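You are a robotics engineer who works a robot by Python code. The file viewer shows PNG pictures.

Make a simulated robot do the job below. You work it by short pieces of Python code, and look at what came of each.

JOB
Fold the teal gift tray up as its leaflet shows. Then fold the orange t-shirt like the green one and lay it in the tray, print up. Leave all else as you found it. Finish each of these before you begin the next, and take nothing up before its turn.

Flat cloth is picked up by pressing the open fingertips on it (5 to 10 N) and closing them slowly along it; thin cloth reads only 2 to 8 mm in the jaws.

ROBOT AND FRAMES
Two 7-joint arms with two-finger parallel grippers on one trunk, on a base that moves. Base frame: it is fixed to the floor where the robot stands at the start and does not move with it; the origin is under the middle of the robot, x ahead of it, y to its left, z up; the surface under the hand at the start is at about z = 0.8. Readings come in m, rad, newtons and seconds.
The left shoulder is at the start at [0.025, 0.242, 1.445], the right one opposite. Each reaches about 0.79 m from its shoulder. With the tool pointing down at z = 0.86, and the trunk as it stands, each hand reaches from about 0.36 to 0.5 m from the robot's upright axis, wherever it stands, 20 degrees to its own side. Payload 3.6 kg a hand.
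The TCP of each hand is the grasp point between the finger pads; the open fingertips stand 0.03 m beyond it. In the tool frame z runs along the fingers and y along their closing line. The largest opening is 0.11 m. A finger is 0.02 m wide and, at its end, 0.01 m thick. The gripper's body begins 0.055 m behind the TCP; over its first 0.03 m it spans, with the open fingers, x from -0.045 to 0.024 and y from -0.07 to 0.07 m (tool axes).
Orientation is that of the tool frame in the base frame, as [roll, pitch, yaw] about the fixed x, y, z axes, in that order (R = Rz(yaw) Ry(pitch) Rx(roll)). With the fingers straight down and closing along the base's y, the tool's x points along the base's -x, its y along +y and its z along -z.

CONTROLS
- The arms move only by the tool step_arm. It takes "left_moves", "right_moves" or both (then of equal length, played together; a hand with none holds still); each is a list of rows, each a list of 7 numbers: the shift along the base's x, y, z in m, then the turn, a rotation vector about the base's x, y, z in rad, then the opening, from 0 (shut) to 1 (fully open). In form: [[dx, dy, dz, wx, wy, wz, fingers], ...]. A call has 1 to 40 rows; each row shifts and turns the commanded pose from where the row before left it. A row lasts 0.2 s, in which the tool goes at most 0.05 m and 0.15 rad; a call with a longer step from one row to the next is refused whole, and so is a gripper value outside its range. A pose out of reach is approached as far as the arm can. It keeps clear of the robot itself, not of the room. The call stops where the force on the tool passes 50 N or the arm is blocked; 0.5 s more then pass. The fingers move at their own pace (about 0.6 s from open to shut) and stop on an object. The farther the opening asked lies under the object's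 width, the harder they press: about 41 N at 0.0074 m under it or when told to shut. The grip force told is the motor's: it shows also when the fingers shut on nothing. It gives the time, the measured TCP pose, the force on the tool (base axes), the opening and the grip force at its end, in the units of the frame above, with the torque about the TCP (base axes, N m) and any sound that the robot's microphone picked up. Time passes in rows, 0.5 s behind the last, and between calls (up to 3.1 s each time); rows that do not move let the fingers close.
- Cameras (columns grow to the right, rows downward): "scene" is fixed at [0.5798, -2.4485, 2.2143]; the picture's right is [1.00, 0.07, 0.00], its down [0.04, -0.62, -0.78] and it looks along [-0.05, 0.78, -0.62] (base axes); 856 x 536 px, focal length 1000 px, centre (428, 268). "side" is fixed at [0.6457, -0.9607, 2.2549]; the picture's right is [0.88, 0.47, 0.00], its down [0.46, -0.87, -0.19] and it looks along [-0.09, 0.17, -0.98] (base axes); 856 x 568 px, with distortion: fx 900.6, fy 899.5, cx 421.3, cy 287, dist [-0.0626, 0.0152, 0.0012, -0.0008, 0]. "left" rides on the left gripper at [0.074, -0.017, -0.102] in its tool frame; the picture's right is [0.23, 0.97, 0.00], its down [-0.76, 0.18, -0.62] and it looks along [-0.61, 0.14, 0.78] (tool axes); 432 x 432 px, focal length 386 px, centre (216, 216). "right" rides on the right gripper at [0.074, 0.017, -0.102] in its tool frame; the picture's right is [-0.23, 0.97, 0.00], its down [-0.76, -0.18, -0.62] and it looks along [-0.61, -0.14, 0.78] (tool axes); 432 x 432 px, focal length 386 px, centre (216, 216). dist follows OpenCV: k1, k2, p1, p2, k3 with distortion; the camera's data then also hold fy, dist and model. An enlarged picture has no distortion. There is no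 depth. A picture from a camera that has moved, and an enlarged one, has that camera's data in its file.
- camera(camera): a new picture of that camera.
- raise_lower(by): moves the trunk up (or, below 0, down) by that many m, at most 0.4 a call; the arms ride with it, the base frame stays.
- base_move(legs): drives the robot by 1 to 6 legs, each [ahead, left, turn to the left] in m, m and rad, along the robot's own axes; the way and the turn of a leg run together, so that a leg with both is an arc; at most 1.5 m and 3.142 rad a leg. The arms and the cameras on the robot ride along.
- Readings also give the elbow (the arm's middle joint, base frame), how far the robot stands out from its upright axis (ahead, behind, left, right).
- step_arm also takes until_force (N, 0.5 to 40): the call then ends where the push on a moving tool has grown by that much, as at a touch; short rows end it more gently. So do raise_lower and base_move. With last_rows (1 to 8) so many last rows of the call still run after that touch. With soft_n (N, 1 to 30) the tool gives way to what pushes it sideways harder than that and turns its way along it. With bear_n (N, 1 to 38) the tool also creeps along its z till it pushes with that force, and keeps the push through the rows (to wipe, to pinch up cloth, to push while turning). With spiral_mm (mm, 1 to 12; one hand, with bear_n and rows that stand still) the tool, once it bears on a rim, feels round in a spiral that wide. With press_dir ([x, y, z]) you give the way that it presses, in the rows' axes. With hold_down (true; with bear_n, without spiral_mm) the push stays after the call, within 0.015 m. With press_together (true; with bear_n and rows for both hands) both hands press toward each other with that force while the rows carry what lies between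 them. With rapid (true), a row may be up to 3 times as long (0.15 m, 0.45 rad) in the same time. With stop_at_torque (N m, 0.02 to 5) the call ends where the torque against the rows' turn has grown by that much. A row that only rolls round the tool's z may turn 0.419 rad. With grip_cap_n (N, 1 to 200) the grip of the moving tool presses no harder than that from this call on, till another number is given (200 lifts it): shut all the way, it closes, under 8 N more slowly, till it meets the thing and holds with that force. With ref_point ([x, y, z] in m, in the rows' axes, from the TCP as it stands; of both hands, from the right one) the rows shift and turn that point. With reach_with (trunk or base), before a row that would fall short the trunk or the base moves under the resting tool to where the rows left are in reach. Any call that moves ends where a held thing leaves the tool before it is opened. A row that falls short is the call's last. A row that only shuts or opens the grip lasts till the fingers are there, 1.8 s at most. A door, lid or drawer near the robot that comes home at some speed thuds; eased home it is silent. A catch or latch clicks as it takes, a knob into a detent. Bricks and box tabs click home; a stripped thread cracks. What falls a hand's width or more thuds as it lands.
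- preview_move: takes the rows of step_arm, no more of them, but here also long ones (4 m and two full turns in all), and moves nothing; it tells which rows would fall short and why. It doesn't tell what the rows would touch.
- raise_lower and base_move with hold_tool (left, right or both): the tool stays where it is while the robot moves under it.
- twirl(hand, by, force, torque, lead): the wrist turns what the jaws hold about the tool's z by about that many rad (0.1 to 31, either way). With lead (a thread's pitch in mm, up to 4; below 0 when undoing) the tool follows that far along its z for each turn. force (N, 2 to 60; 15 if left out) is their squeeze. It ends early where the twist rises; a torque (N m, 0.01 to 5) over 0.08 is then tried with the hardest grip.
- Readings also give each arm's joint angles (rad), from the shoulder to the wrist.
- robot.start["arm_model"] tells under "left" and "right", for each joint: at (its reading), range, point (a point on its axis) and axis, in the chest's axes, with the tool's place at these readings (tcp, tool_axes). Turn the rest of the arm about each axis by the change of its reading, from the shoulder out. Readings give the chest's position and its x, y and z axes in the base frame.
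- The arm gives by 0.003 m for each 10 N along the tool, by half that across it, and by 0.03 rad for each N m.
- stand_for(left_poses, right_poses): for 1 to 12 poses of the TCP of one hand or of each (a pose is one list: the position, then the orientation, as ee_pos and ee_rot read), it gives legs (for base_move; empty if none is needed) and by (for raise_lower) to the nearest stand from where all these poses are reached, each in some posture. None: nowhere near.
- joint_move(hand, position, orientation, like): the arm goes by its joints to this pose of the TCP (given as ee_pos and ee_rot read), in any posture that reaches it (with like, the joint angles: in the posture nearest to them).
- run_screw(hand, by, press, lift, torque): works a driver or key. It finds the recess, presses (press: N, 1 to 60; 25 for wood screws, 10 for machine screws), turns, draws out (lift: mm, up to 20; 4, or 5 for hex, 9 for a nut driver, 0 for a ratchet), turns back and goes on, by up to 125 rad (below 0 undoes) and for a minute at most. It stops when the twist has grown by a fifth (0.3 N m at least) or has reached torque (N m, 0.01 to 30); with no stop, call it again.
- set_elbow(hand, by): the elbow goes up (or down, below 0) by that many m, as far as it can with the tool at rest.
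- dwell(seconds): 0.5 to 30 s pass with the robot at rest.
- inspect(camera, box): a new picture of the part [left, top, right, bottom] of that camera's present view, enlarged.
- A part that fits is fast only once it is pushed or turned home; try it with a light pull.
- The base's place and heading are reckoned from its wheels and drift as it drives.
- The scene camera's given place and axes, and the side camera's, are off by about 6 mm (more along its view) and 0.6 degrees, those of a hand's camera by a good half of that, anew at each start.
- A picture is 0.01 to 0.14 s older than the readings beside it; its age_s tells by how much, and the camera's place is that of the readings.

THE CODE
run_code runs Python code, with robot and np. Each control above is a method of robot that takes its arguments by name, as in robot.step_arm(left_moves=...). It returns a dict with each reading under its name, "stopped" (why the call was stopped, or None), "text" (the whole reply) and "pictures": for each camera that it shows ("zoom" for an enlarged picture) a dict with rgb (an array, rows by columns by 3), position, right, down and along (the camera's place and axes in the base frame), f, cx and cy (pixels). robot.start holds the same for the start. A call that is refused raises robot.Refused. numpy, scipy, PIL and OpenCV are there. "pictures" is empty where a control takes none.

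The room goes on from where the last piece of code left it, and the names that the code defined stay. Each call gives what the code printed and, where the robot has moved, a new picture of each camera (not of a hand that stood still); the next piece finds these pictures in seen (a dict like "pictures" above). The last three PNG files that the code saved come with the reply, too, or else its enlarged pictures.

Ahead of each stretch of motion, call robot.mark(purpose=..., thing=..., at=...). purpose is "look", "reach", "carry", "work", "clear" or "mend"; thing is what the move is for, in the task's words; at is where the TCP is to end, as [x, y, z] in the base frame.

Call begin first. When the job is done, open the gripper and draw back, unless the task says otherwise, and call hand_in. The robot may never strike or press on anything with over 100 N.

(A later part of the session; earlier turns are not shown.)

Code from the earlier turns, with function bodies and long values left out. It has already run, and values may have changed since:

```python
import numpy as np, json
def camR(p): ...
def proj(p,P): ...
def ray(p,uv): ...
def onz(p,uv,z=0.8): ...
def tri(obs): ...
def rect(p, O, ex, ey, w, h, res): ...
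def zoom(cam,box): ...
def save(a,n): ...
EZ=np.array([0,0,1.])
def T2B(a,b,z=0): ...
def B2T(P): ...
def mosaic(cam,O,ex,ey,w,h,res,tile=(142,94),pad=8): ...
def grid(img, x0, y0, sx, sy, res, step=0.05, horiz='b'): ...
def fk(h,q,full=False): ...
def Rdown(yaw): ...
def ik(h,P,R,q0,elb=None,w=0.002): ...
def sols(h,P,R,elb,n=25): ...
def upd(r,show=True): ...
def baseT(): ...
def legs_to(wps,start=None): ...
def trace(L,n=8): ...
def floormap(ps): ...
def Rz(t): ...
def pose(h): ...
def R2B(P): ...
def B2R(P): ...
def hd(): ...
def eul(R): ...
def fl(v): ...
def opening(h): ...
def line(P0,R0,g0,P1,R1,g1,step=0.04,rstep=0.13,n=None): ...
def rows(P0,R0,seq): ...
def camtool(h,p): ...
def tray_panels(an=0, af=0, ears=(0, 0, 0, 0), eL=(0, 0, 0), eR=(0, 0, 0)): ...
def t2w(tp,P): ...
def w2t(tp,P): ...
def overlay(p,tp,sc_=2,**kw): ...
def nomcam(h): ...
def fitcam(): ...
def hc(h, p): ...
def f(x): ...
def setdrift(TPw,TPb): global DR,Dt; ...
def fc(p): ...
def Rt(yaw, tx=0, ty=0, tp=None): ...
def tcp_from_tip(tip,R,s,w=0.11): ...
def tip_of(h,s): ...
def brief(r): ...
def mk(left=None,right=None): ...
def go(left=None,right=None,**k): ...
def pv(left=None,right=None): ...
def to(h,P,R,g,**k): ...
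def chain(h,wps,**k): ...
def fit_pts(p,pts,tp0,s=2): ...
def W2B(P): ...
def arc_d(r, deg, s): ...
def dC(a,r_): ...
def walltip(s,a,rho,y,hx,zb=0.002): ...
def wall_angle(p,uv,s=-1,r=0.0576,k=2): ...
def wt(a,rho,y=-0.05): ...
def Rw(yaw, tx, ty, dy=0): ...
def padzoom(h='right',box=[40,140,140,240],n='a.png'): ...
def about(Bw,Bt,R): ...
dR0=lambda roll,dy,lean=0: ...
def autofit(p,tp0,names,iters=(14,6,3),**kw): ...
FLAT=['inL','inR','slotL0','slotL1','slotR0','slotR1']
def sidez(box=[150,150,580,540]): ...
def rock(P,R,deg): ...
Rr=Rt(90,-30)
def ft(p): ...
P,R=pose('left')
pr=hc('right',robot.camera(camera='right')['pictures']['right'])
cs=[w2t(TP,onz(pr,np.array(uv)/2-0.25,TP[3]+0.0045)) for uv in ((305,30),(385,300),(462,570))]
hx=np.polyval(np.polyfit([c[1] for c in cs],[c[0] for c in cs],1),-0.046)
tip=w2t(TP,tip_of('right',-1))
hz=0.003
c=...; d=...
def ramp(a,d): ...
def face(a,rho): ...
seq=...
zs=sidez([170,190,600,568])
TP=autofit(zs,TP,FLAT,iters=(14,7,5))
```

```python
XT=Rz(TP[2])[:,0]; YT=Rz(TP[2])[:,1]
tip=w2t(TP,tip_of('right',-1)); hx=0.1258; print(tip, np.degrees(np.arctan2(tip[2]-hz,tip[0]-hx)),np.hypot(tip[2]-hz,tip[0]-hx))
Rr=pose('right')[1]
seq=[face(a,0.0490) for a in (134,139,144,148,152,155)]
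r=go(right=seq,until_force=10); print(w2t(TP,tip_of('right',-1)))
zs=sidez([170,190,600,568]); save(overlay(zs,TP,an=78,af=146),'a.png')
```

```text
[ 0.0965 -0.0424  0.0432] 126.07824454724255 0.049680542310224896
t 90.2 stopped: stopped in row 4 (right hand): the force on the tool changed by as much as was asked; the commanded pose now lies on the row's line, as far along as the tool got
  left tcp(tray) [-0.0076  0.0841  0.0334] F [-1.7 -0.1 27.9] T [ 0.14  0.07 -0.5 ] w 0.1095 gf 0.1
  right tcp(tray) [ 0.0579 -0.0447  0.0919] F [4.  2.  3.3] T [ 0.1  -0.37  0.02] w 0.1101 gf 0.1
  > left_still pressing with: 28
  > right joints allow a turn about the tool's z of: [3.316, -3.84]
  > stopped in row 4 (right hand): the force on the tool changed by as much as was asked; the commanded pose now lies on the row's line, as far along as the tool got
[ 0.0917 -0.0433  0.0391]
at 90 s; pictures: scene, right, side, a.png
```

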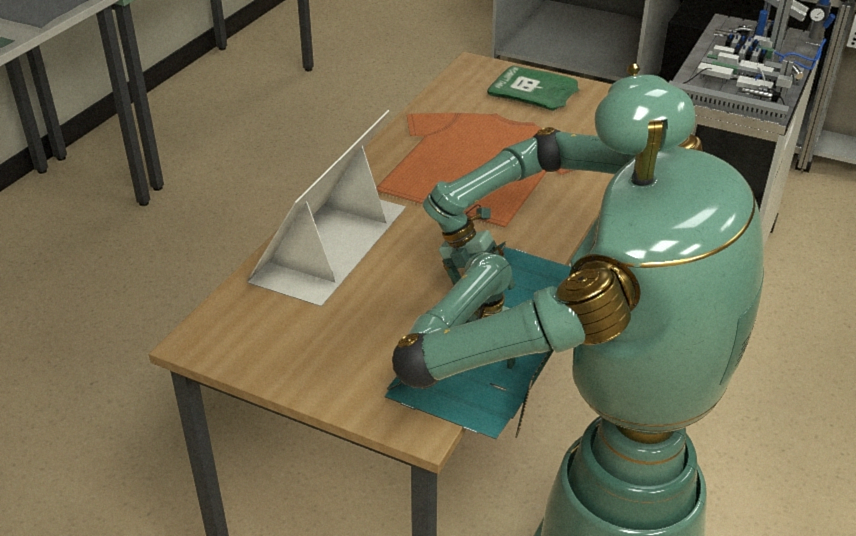

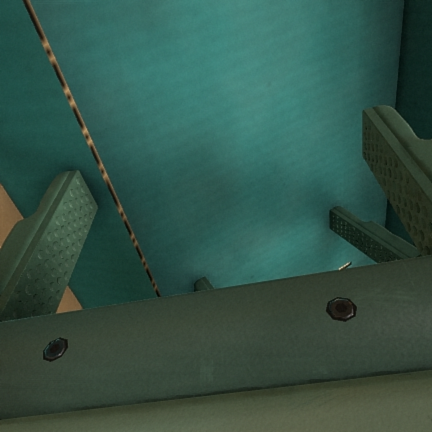

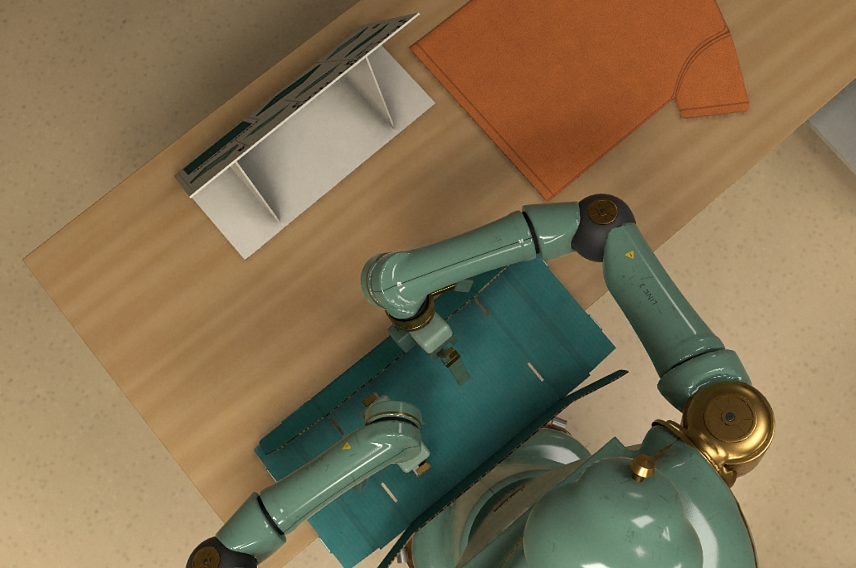

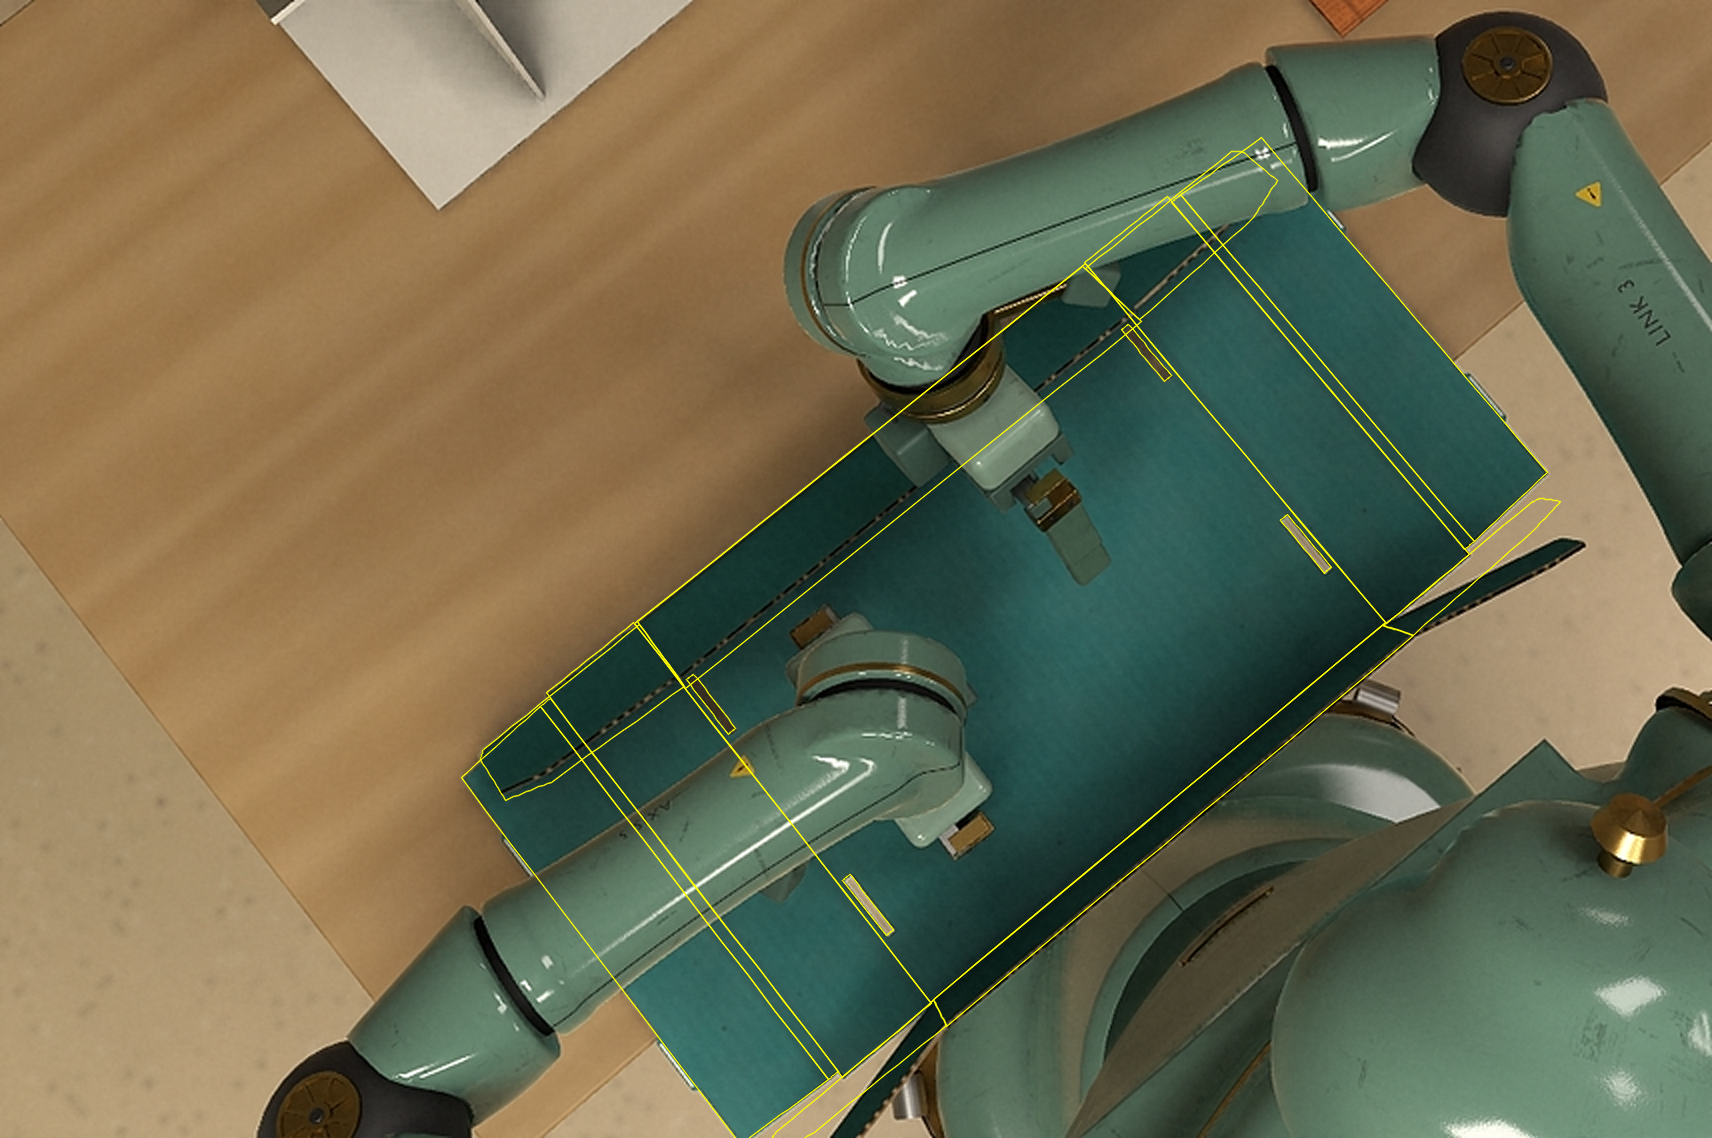

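```python
seq=[face(a,0.0490) for a in (141,148,154,157,157,157,157)]
r=go(right=seq); print(w2t(TP,tip_of('right',-1)))
zs=sidez([170,190,600,568]); save(overlay(zs,TP,an=78,af=146),'a.png')
```

```text
t 91.8 stopped: None
  left tcp(tray) [-0.0076  0.0841  0.0332] F [-0.4 -1.1 27.2] T [ 0.13  0.13 -0.49] w 0.1095 gf 0.1
  right tcp(tray) [ 0.0493 -0.0461  0.0828] F [ 5.9  4.1 17.2] T [ 0.2  -0.92  0.12] w 0.1098 gf 0.0
  > left_mean force: [0.67, 0.7, 27.63]
  > left_still pressing with: 28
  > right_mean force: [-7.43, -0.31, 19.04]
  > right joints allow a turn about the tool's z of: [3.316, -3.84]
[ 0.0835 -0.0448  0.0304]
at 92 s; pictures: scene, right, side, a.png
```

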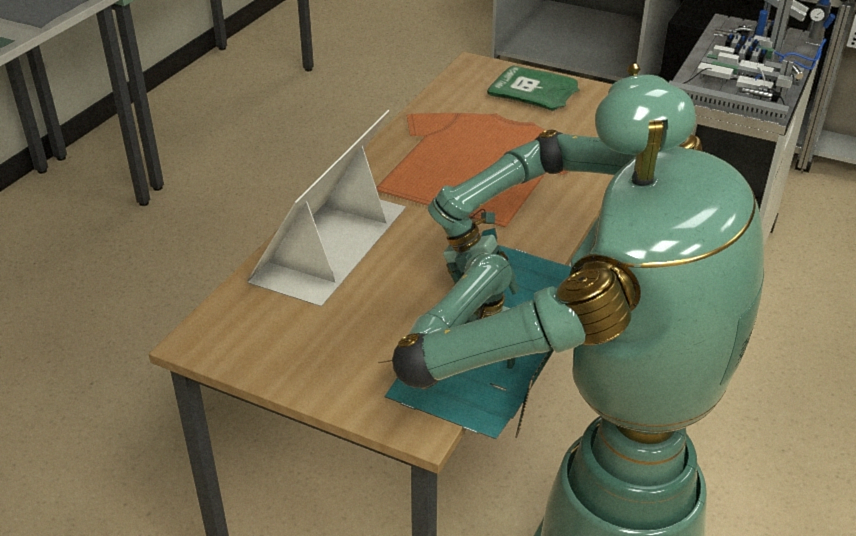

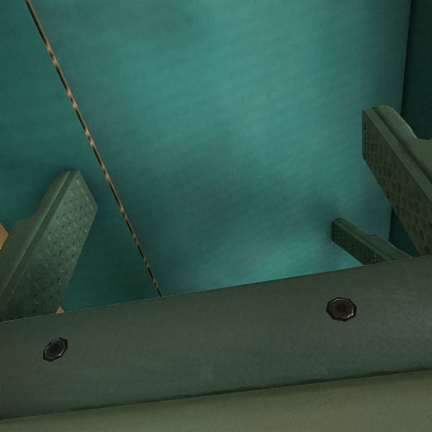

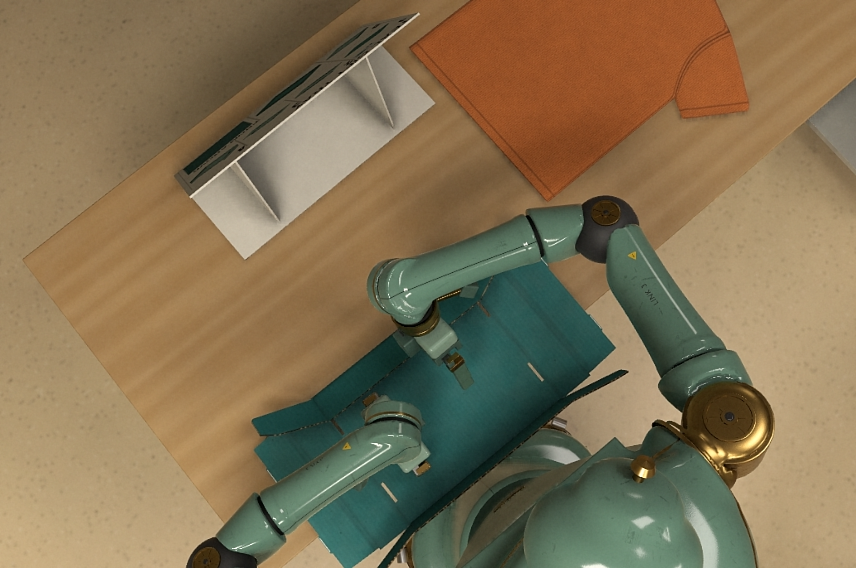

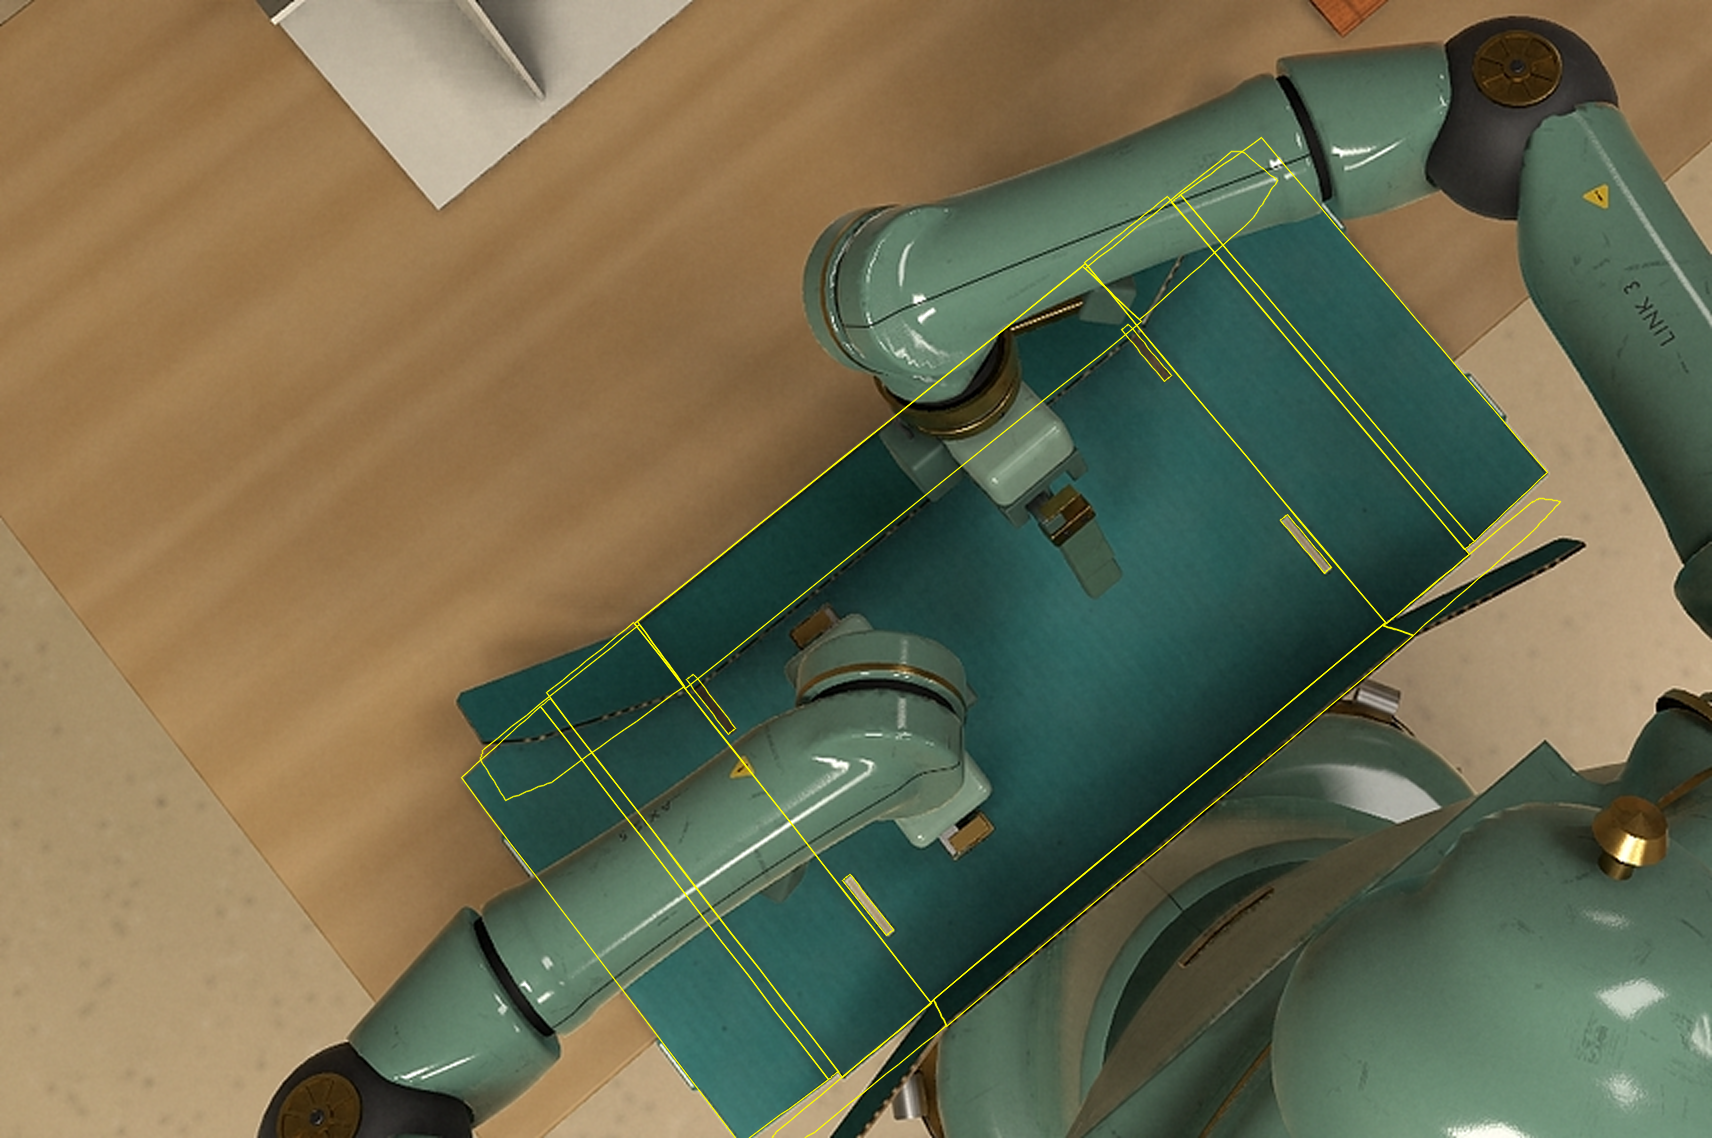

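```python
seq=[face(a,rho) for a,rho in ((142,.049),(126,.049),(109,.049),(93,.049),(78,.051),(68,.058))]
Pe=t2w(TP,[0.135,-0.075,0.125])
seq+=[(tcp_from_tip(t2w(TP,[0.158,-0.048,0.072]),Rr,-1),Rr,1)]
robot.mark(purpose='clear',thing='teal gift tray far long wall',at=fl(seq[-1][0]))
r=go(right=seq)
robot.mark(purpose='reach',thing='teal gift tray ears',at=fl(t2w(TP,[0.177,-0.217,0.055])))
r=upd(robot.base_move(legs=[[-0.11,0,0]],hold_tool='both'),False); brief(r); print(baseT())
zs=sidez([170,190,600,568]); TP=autofit(zs,TP,FLAT,iters=(14,7,5)); save(overlay(zs,TP,an=78,af=80,ears=(-15,)*4),'a.png')
pr=hc('right',robot.camera(camera='right')['pictures']['right']); save(overlay(pr,TP,an=78,af=80),'b.png')
```

```text
t 94.5 stopped: None
  left tcp(tray) [-0.0076  0.0841  0.0332] F [-1.4 -0.1 26.9] T [ 0.16  0.11 -0.47] w 0.1095 gf 0.1
  right tcp(tray) [ 0.1218 -0.0519  0.1162] F [-0.   0.1  0. ] T [-0.    0.01  0.01] w 0.1101 gf 0.1
  > left_still pressing with: 28
  > right joints allow a turn about the tool's z of: [3.142, -3.665]
t 96.8 stopped: None
  left tcp(tray) [-0.0065  0.0846  0.0332] F [-2.4  0.5 27.9] T [ 0.17  0.24 -0.49] w 0.1095 gf 0.1
  right tcp(tray) [ 0.1223 -0.0505  0.1161] F [0.2 0.3 0.1] T [-0.05  0.03  0.03] w 0.1101 gf 0.0
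  > left_still pressing with: 28
  > cut short: leg 1
[ 1.3233 -0.5751  3.112 ]
fit 135 med 0.25 shift [-0.0005 -0.    ] turn 0.02
at 97 s; pictures: scene, right, side, a.png, b.png
```

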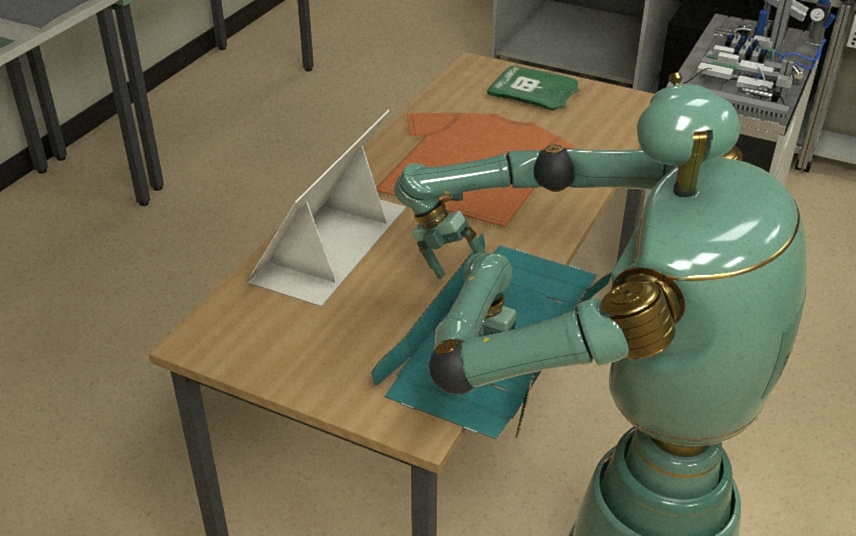

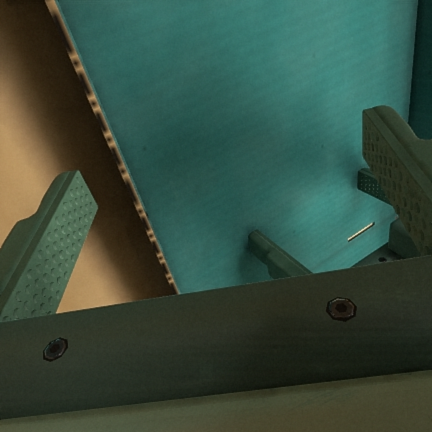

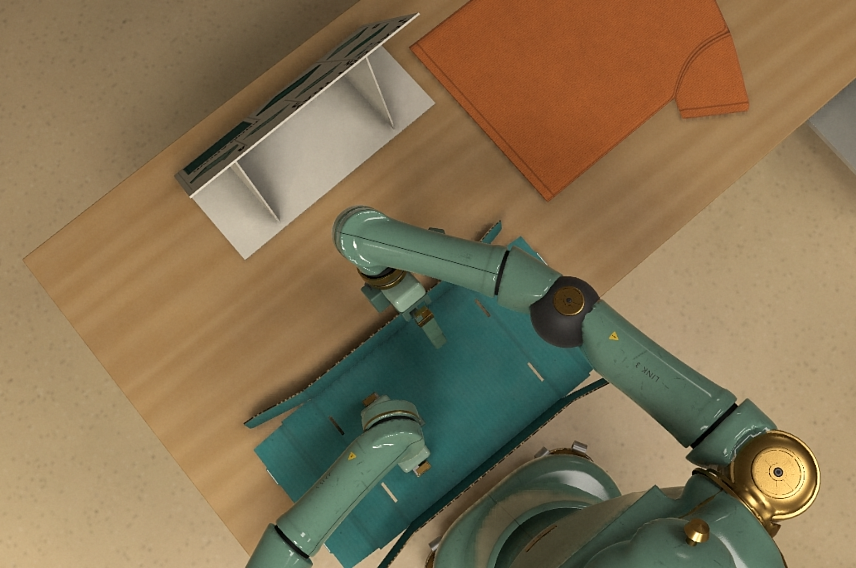

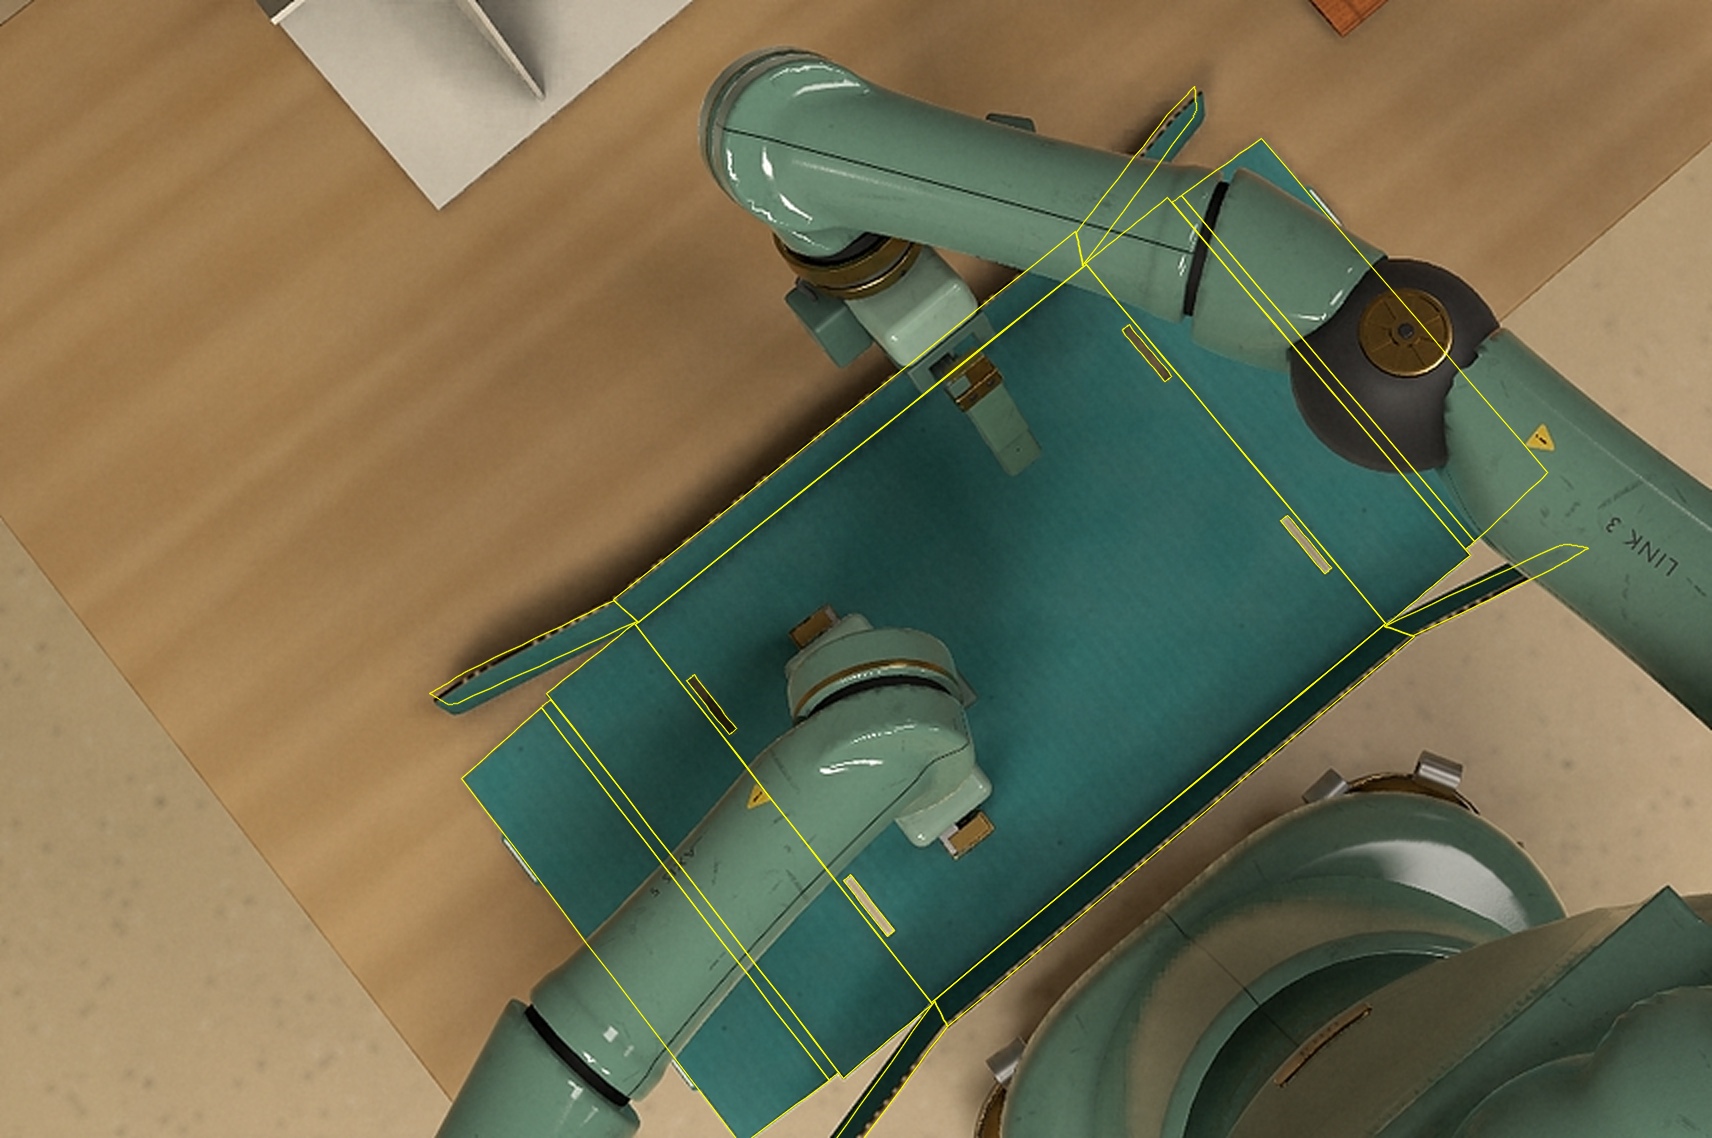

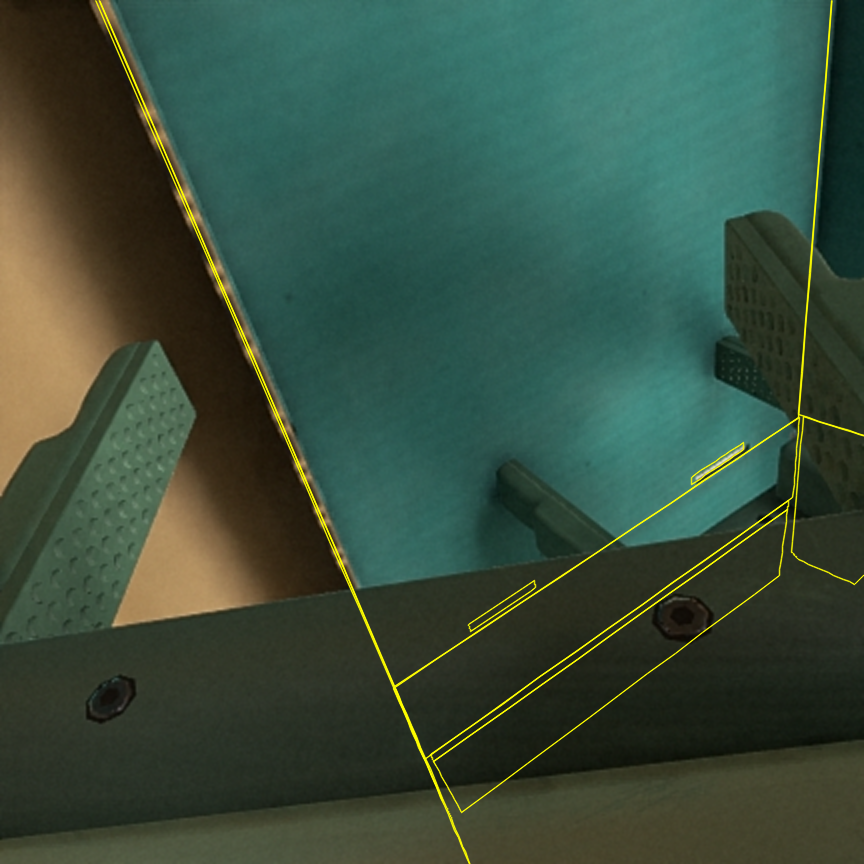

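```python
XT=Rz(TP[2])[:,0]; YT=Rz(TP[2])[:,1]
def ear_tcp(s,t,beta,al=79,r=0.072,off=0.013,dz=0):
    a,b=np.radians(al),np.radians(beta)
    u=np.array([s*np.cos(a),0,np.sin(a)]); n=np.array([-s*np.sin(a),0,np.cos(a)]); Y=np.array([0,1.,0])
    v=t*Y*np.cos(b)+n*np.sin(b); w=t*Y*np.sin(b)-n*np.cos(b); w[2]=0
    o=np.array([s*.1275,t*.156,0]); p=o+u*0.042+v*r+w*off
    ztop=(o+u*0.051+v*r)[2]
    return t2w(TP,[p[0],p[1],ztop-0.024+0.003+0.03+dz])
Rv=Rt(90)
ap=chain('right',[(t2w(TP,[0.160,-0.14,0.112]),Rt(90,-12),0.4),(ear_tcp(1,-1,-27,dz=0.040),Rt(90,-2),0.0),(ear_tcp(1,-1,-27),Rv,0.0)],step=0.035,rstep=0.12)
sw=[(ear_tcp(1,-1,b),Rv,0.0) for b in (-10,10,30,50,70,90,110,128,142,150)]
print(len(ap),[w2t(TP,p[0]).round(3).tolist() for p in sw])
pv(right=ap+sw)
ap2=[(ear_tcp(1,-1,b),Rv,0.0) for b in (130,105,80)]+line(ear_tcp(1,-1,80),Rv,0,t2w(TP,[0.02,-0.215,0.085]),Rv,0)
ap2+=line(*ap2[-1],t2w(TP,[-0.11,-0.22,0.105]),Rv,0); ap2+=line(*ap2[-1],ear_tcp(-1,-1,-30,dz=0.04),Rv,0)+[(ear_tcp(-1,-1,-30,dz=0.015),Rv,0),(ear_tcp(-1,-1,-28),Rv,0)]
sw2=[(ear_tcp(-1,-1,b),Rv,0.0) for b in (-10,10,30,50,70,90,110,128,142,150)]
print(len(ap+sw+ap2+sw2))
pv(right=(ap+sw+ap2+sw2)[:40])
```

```text
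8 [[0.16, -0.225, 0.057], [0.136, -0.229, 0.061], [0.111, -0.225, 0.066], [0.09, -0.212, 0.07], [0.073, -0.193, 0.072], [0.065, -0.169, 0.073], [0.065, -0.144, 0.072], [0.072, -0.122, 0.07], [0.082, -0.107, 0.068], [0.089, -0.1, 0.066]]
every row is in reach
41
right hand would fall short: row 27, 28, 29 (row 27: joint 4 at its end (1 is at the shoulder); short by 0.004 m and 0.0 rad; another posture of the arm reaches the last pose; with reach_with the robot looks for a place from which the rows are in reach)
at 97 s; pictures: scene, side
```

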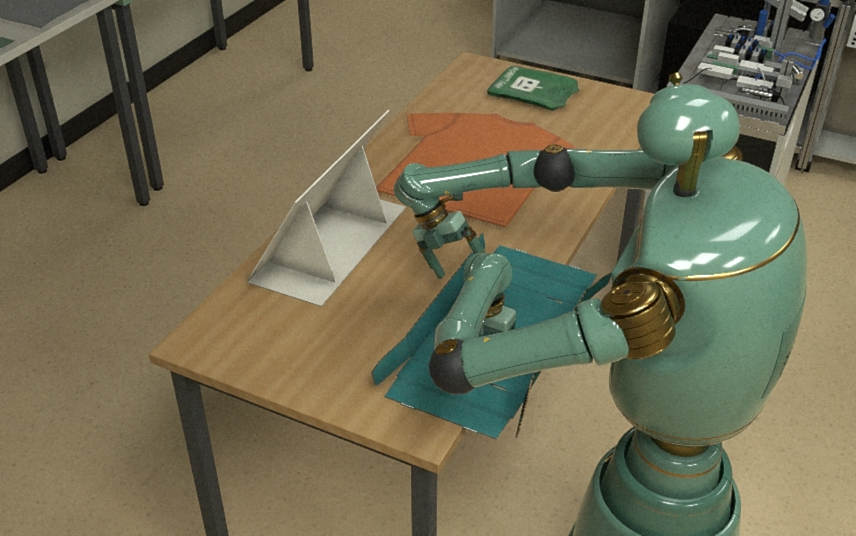

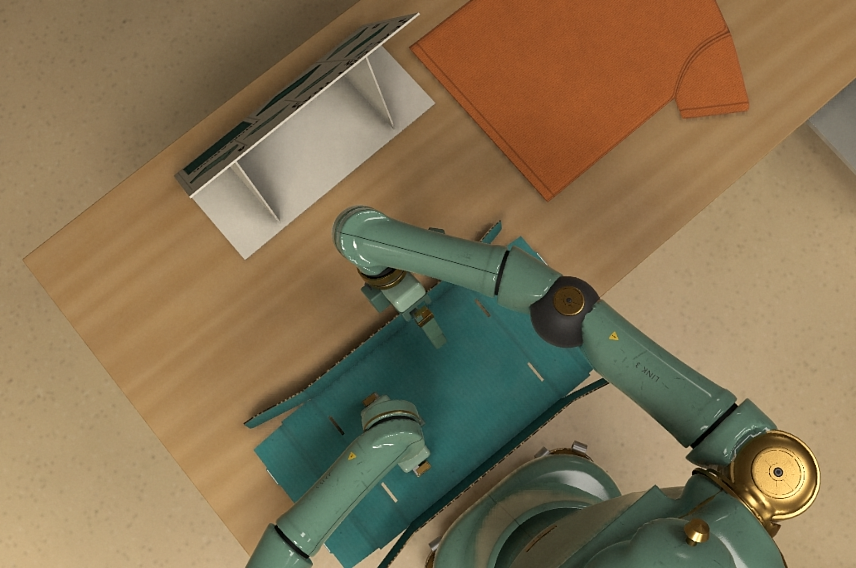

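```python
robot.mark(purpose='reach',thing='teal gift tray far right ear',at=fl(ap[-1][0]))
r=go(right=ap)
robot.mark(purpose='work',thing='teal gift tray far right ear',at=fl(sw[-1][0]))
r=go(right=sw+[sw[-1]])
zs=sidez([170,190,600,568]); save(overlay(zs,TP,an=78,af=80,ears=(-15,-15,-12,150)),'a.png')
pr=hc('right',robot.camera(camera='right')['pictures']['right']); save(overlay(pr,TP,an=78,af=80,ears=(-15,-15,-12,150)),'b.png')
```

```text
t 98.8 stopped: None
  left tcp(tray) [-0.006   0.0846  0.0332] F [-3.3  0.9 27.7] T [ 0.14  0.2  -0.44] w 0.1098 gf 0.0
  right tcp(tray) [ 0.1796 -0.2145  0.0529] F [ 0.  -0.1  0.4] T [-0.    0.01  0.01] w 0.0 gf 30.9
  > left_still pressing with: 28
  > right joints allow a turn about the tool's z of: [3.491, -2.618]
t 101.2 stopped: None
  left tcp(tray) [-0.0059  0.0846  0.0332] F [-2.9  1.2 27.6] T [ 0.16  0.19 -0.41] w 0.1098 gf 0.0
  right tcp(tray) [ 0.0884 -0.0996  0.066 ] F [-0.4 -0.4  0.5] T [ 0.    0.   -0.01] w 0.0 gf 32.2
  > left_still pressing with: 28
  > right joints allow a turn about the tool's z of: [2.967, -3.142]
at 101 s; pictures: scene, right, side, a.png, b.png
```

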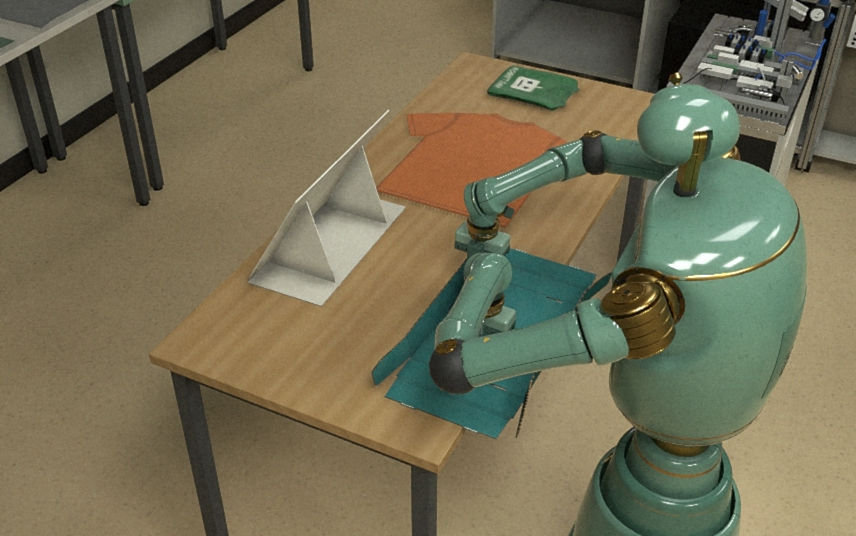

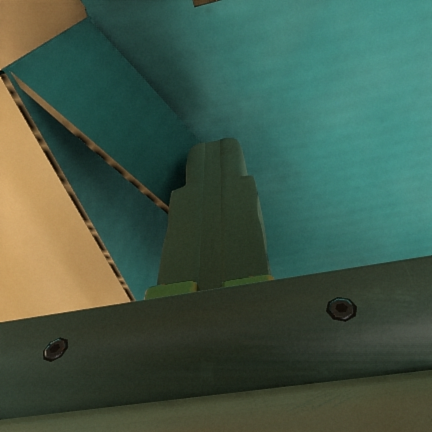

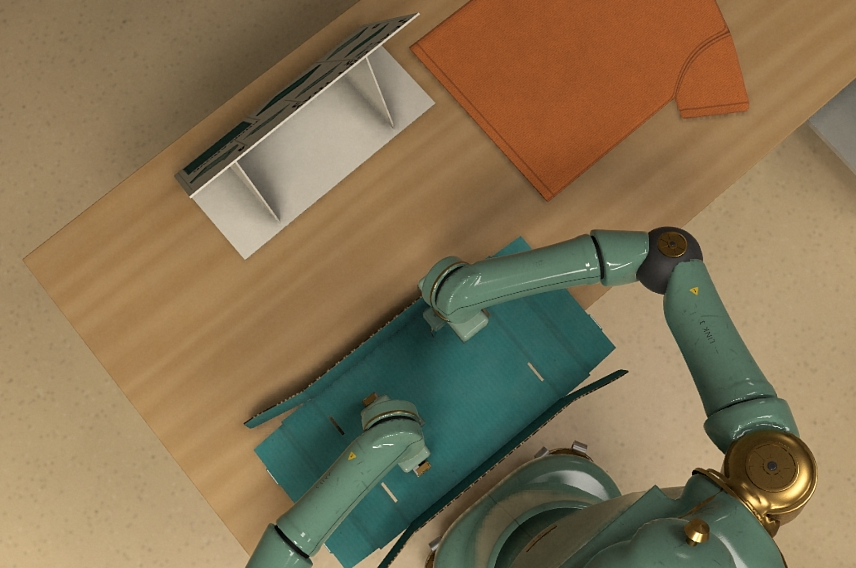

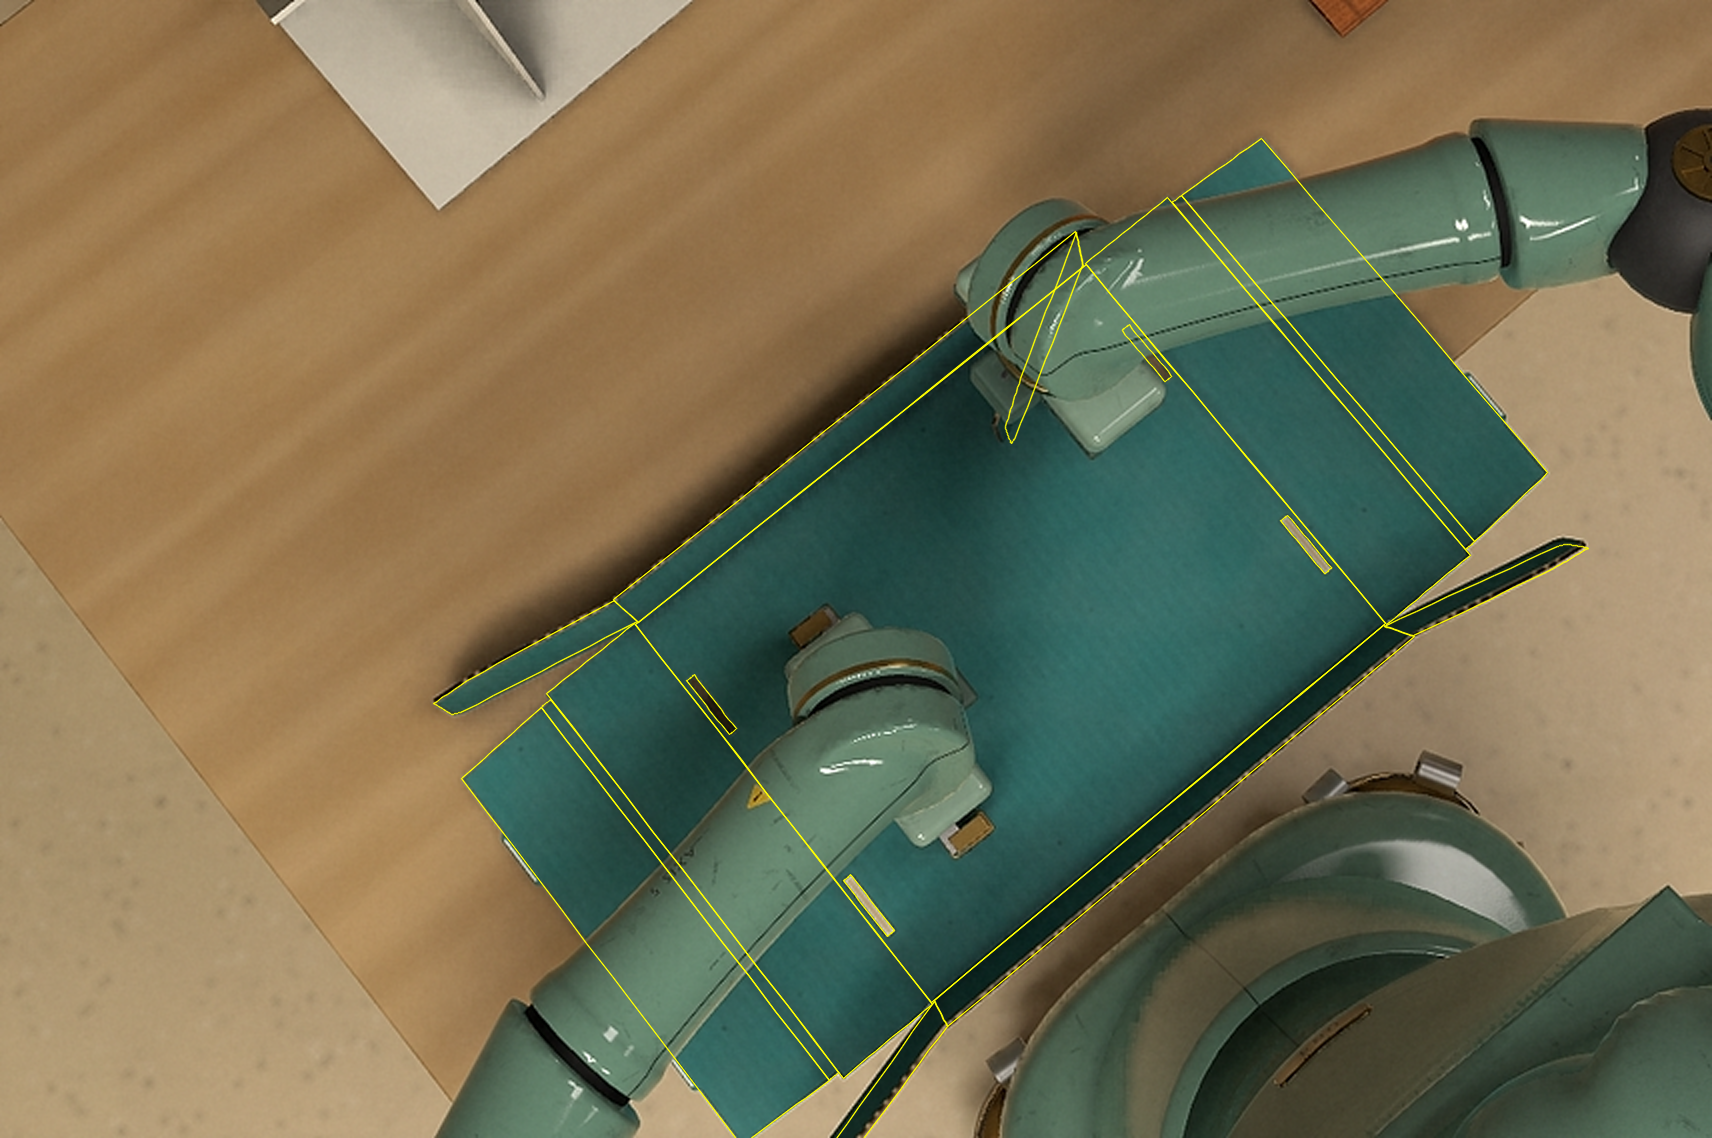

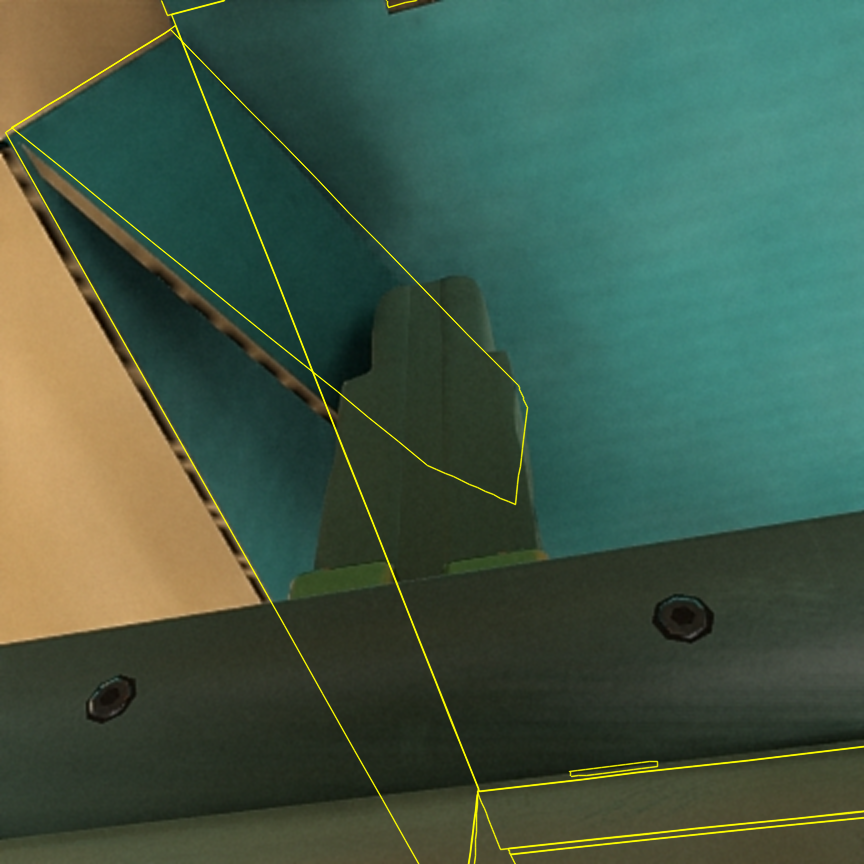

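```python
Rn=Rt(90,-13)
def leaned(P,R,R0=None):  # keep the fingertip where the upright TCP P would put it
    return P-EZ*0.03-R[:,2]*0.03
ap2=[(ear_tcp(1,-1,b),Rv,0.0) for b in (130,108,86,66)]
w1=(t2w(TP,[-0.01,-0.222,0.088]),Rt(90,-4),0); w2=(t2w(TP,[-0.11,-0.222,0.105]),Rt(90,-10),0)
ap2+=line(*ap2[-1],*w1,step=0.045); ap2+=line(*w1,*w2,step=0.04)
w3=(leaned(ear_tcp(-1,-1,-32,dz=0.042),Rn),Rn,0)
ap2+=line(*w2,*w3,step=0.04)+[(leaned(ear_tcp(-1,-1,-35,dz=0.018),Rn),Rn,0),(leaned(ear_tcp(-1,-1,-35),Rn),Rn,0)]
pv(right=ap2)
robot.mark(purpose='reach',thing='teal gift tray near right ear',at=fl(ap2[-1][0]))
r=go(right=ap2)
zs=sidez([170,190,600,568]); save(overlay(zs,TP,an=78,af=80,ears=(-15,-15,-12,85)),'a.png')
```

```text
right hand would fall short: row 12 (row 12: joint 4 at its end (1 is at the shoulder); short by 0.028 m and 0.017 rad; another posture of the arm reaches the last pose; with reach_with the robot looks for a place from which the rows are in reach)
t 104.1 stopped: None
  left tcp(tray) [-0.0059  0.0846  0.0332] F [-2.7  1.2 27.6] T [ 0.17  0.18 -0.38] w 0.1098 gf 0.1
  right tcp(tray) [-0.149  -0.2151  0.0968] F [0.3 0.1 0.3] T [-0.02  0.04  0.  ] w 0.0 gf 32.0
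  > left_still pressing with: 28
  > right hand out of reach, approached as far as the arm can: row 12 (row 12: joint 4 at its end (1 is at the shoulder); short by 0.028 m and 0.017 rad)
  > right joints allow a turn about the tool's z of: [2.618, -4.014]
at 104 s; pictures: scene, right, side, a.png
```

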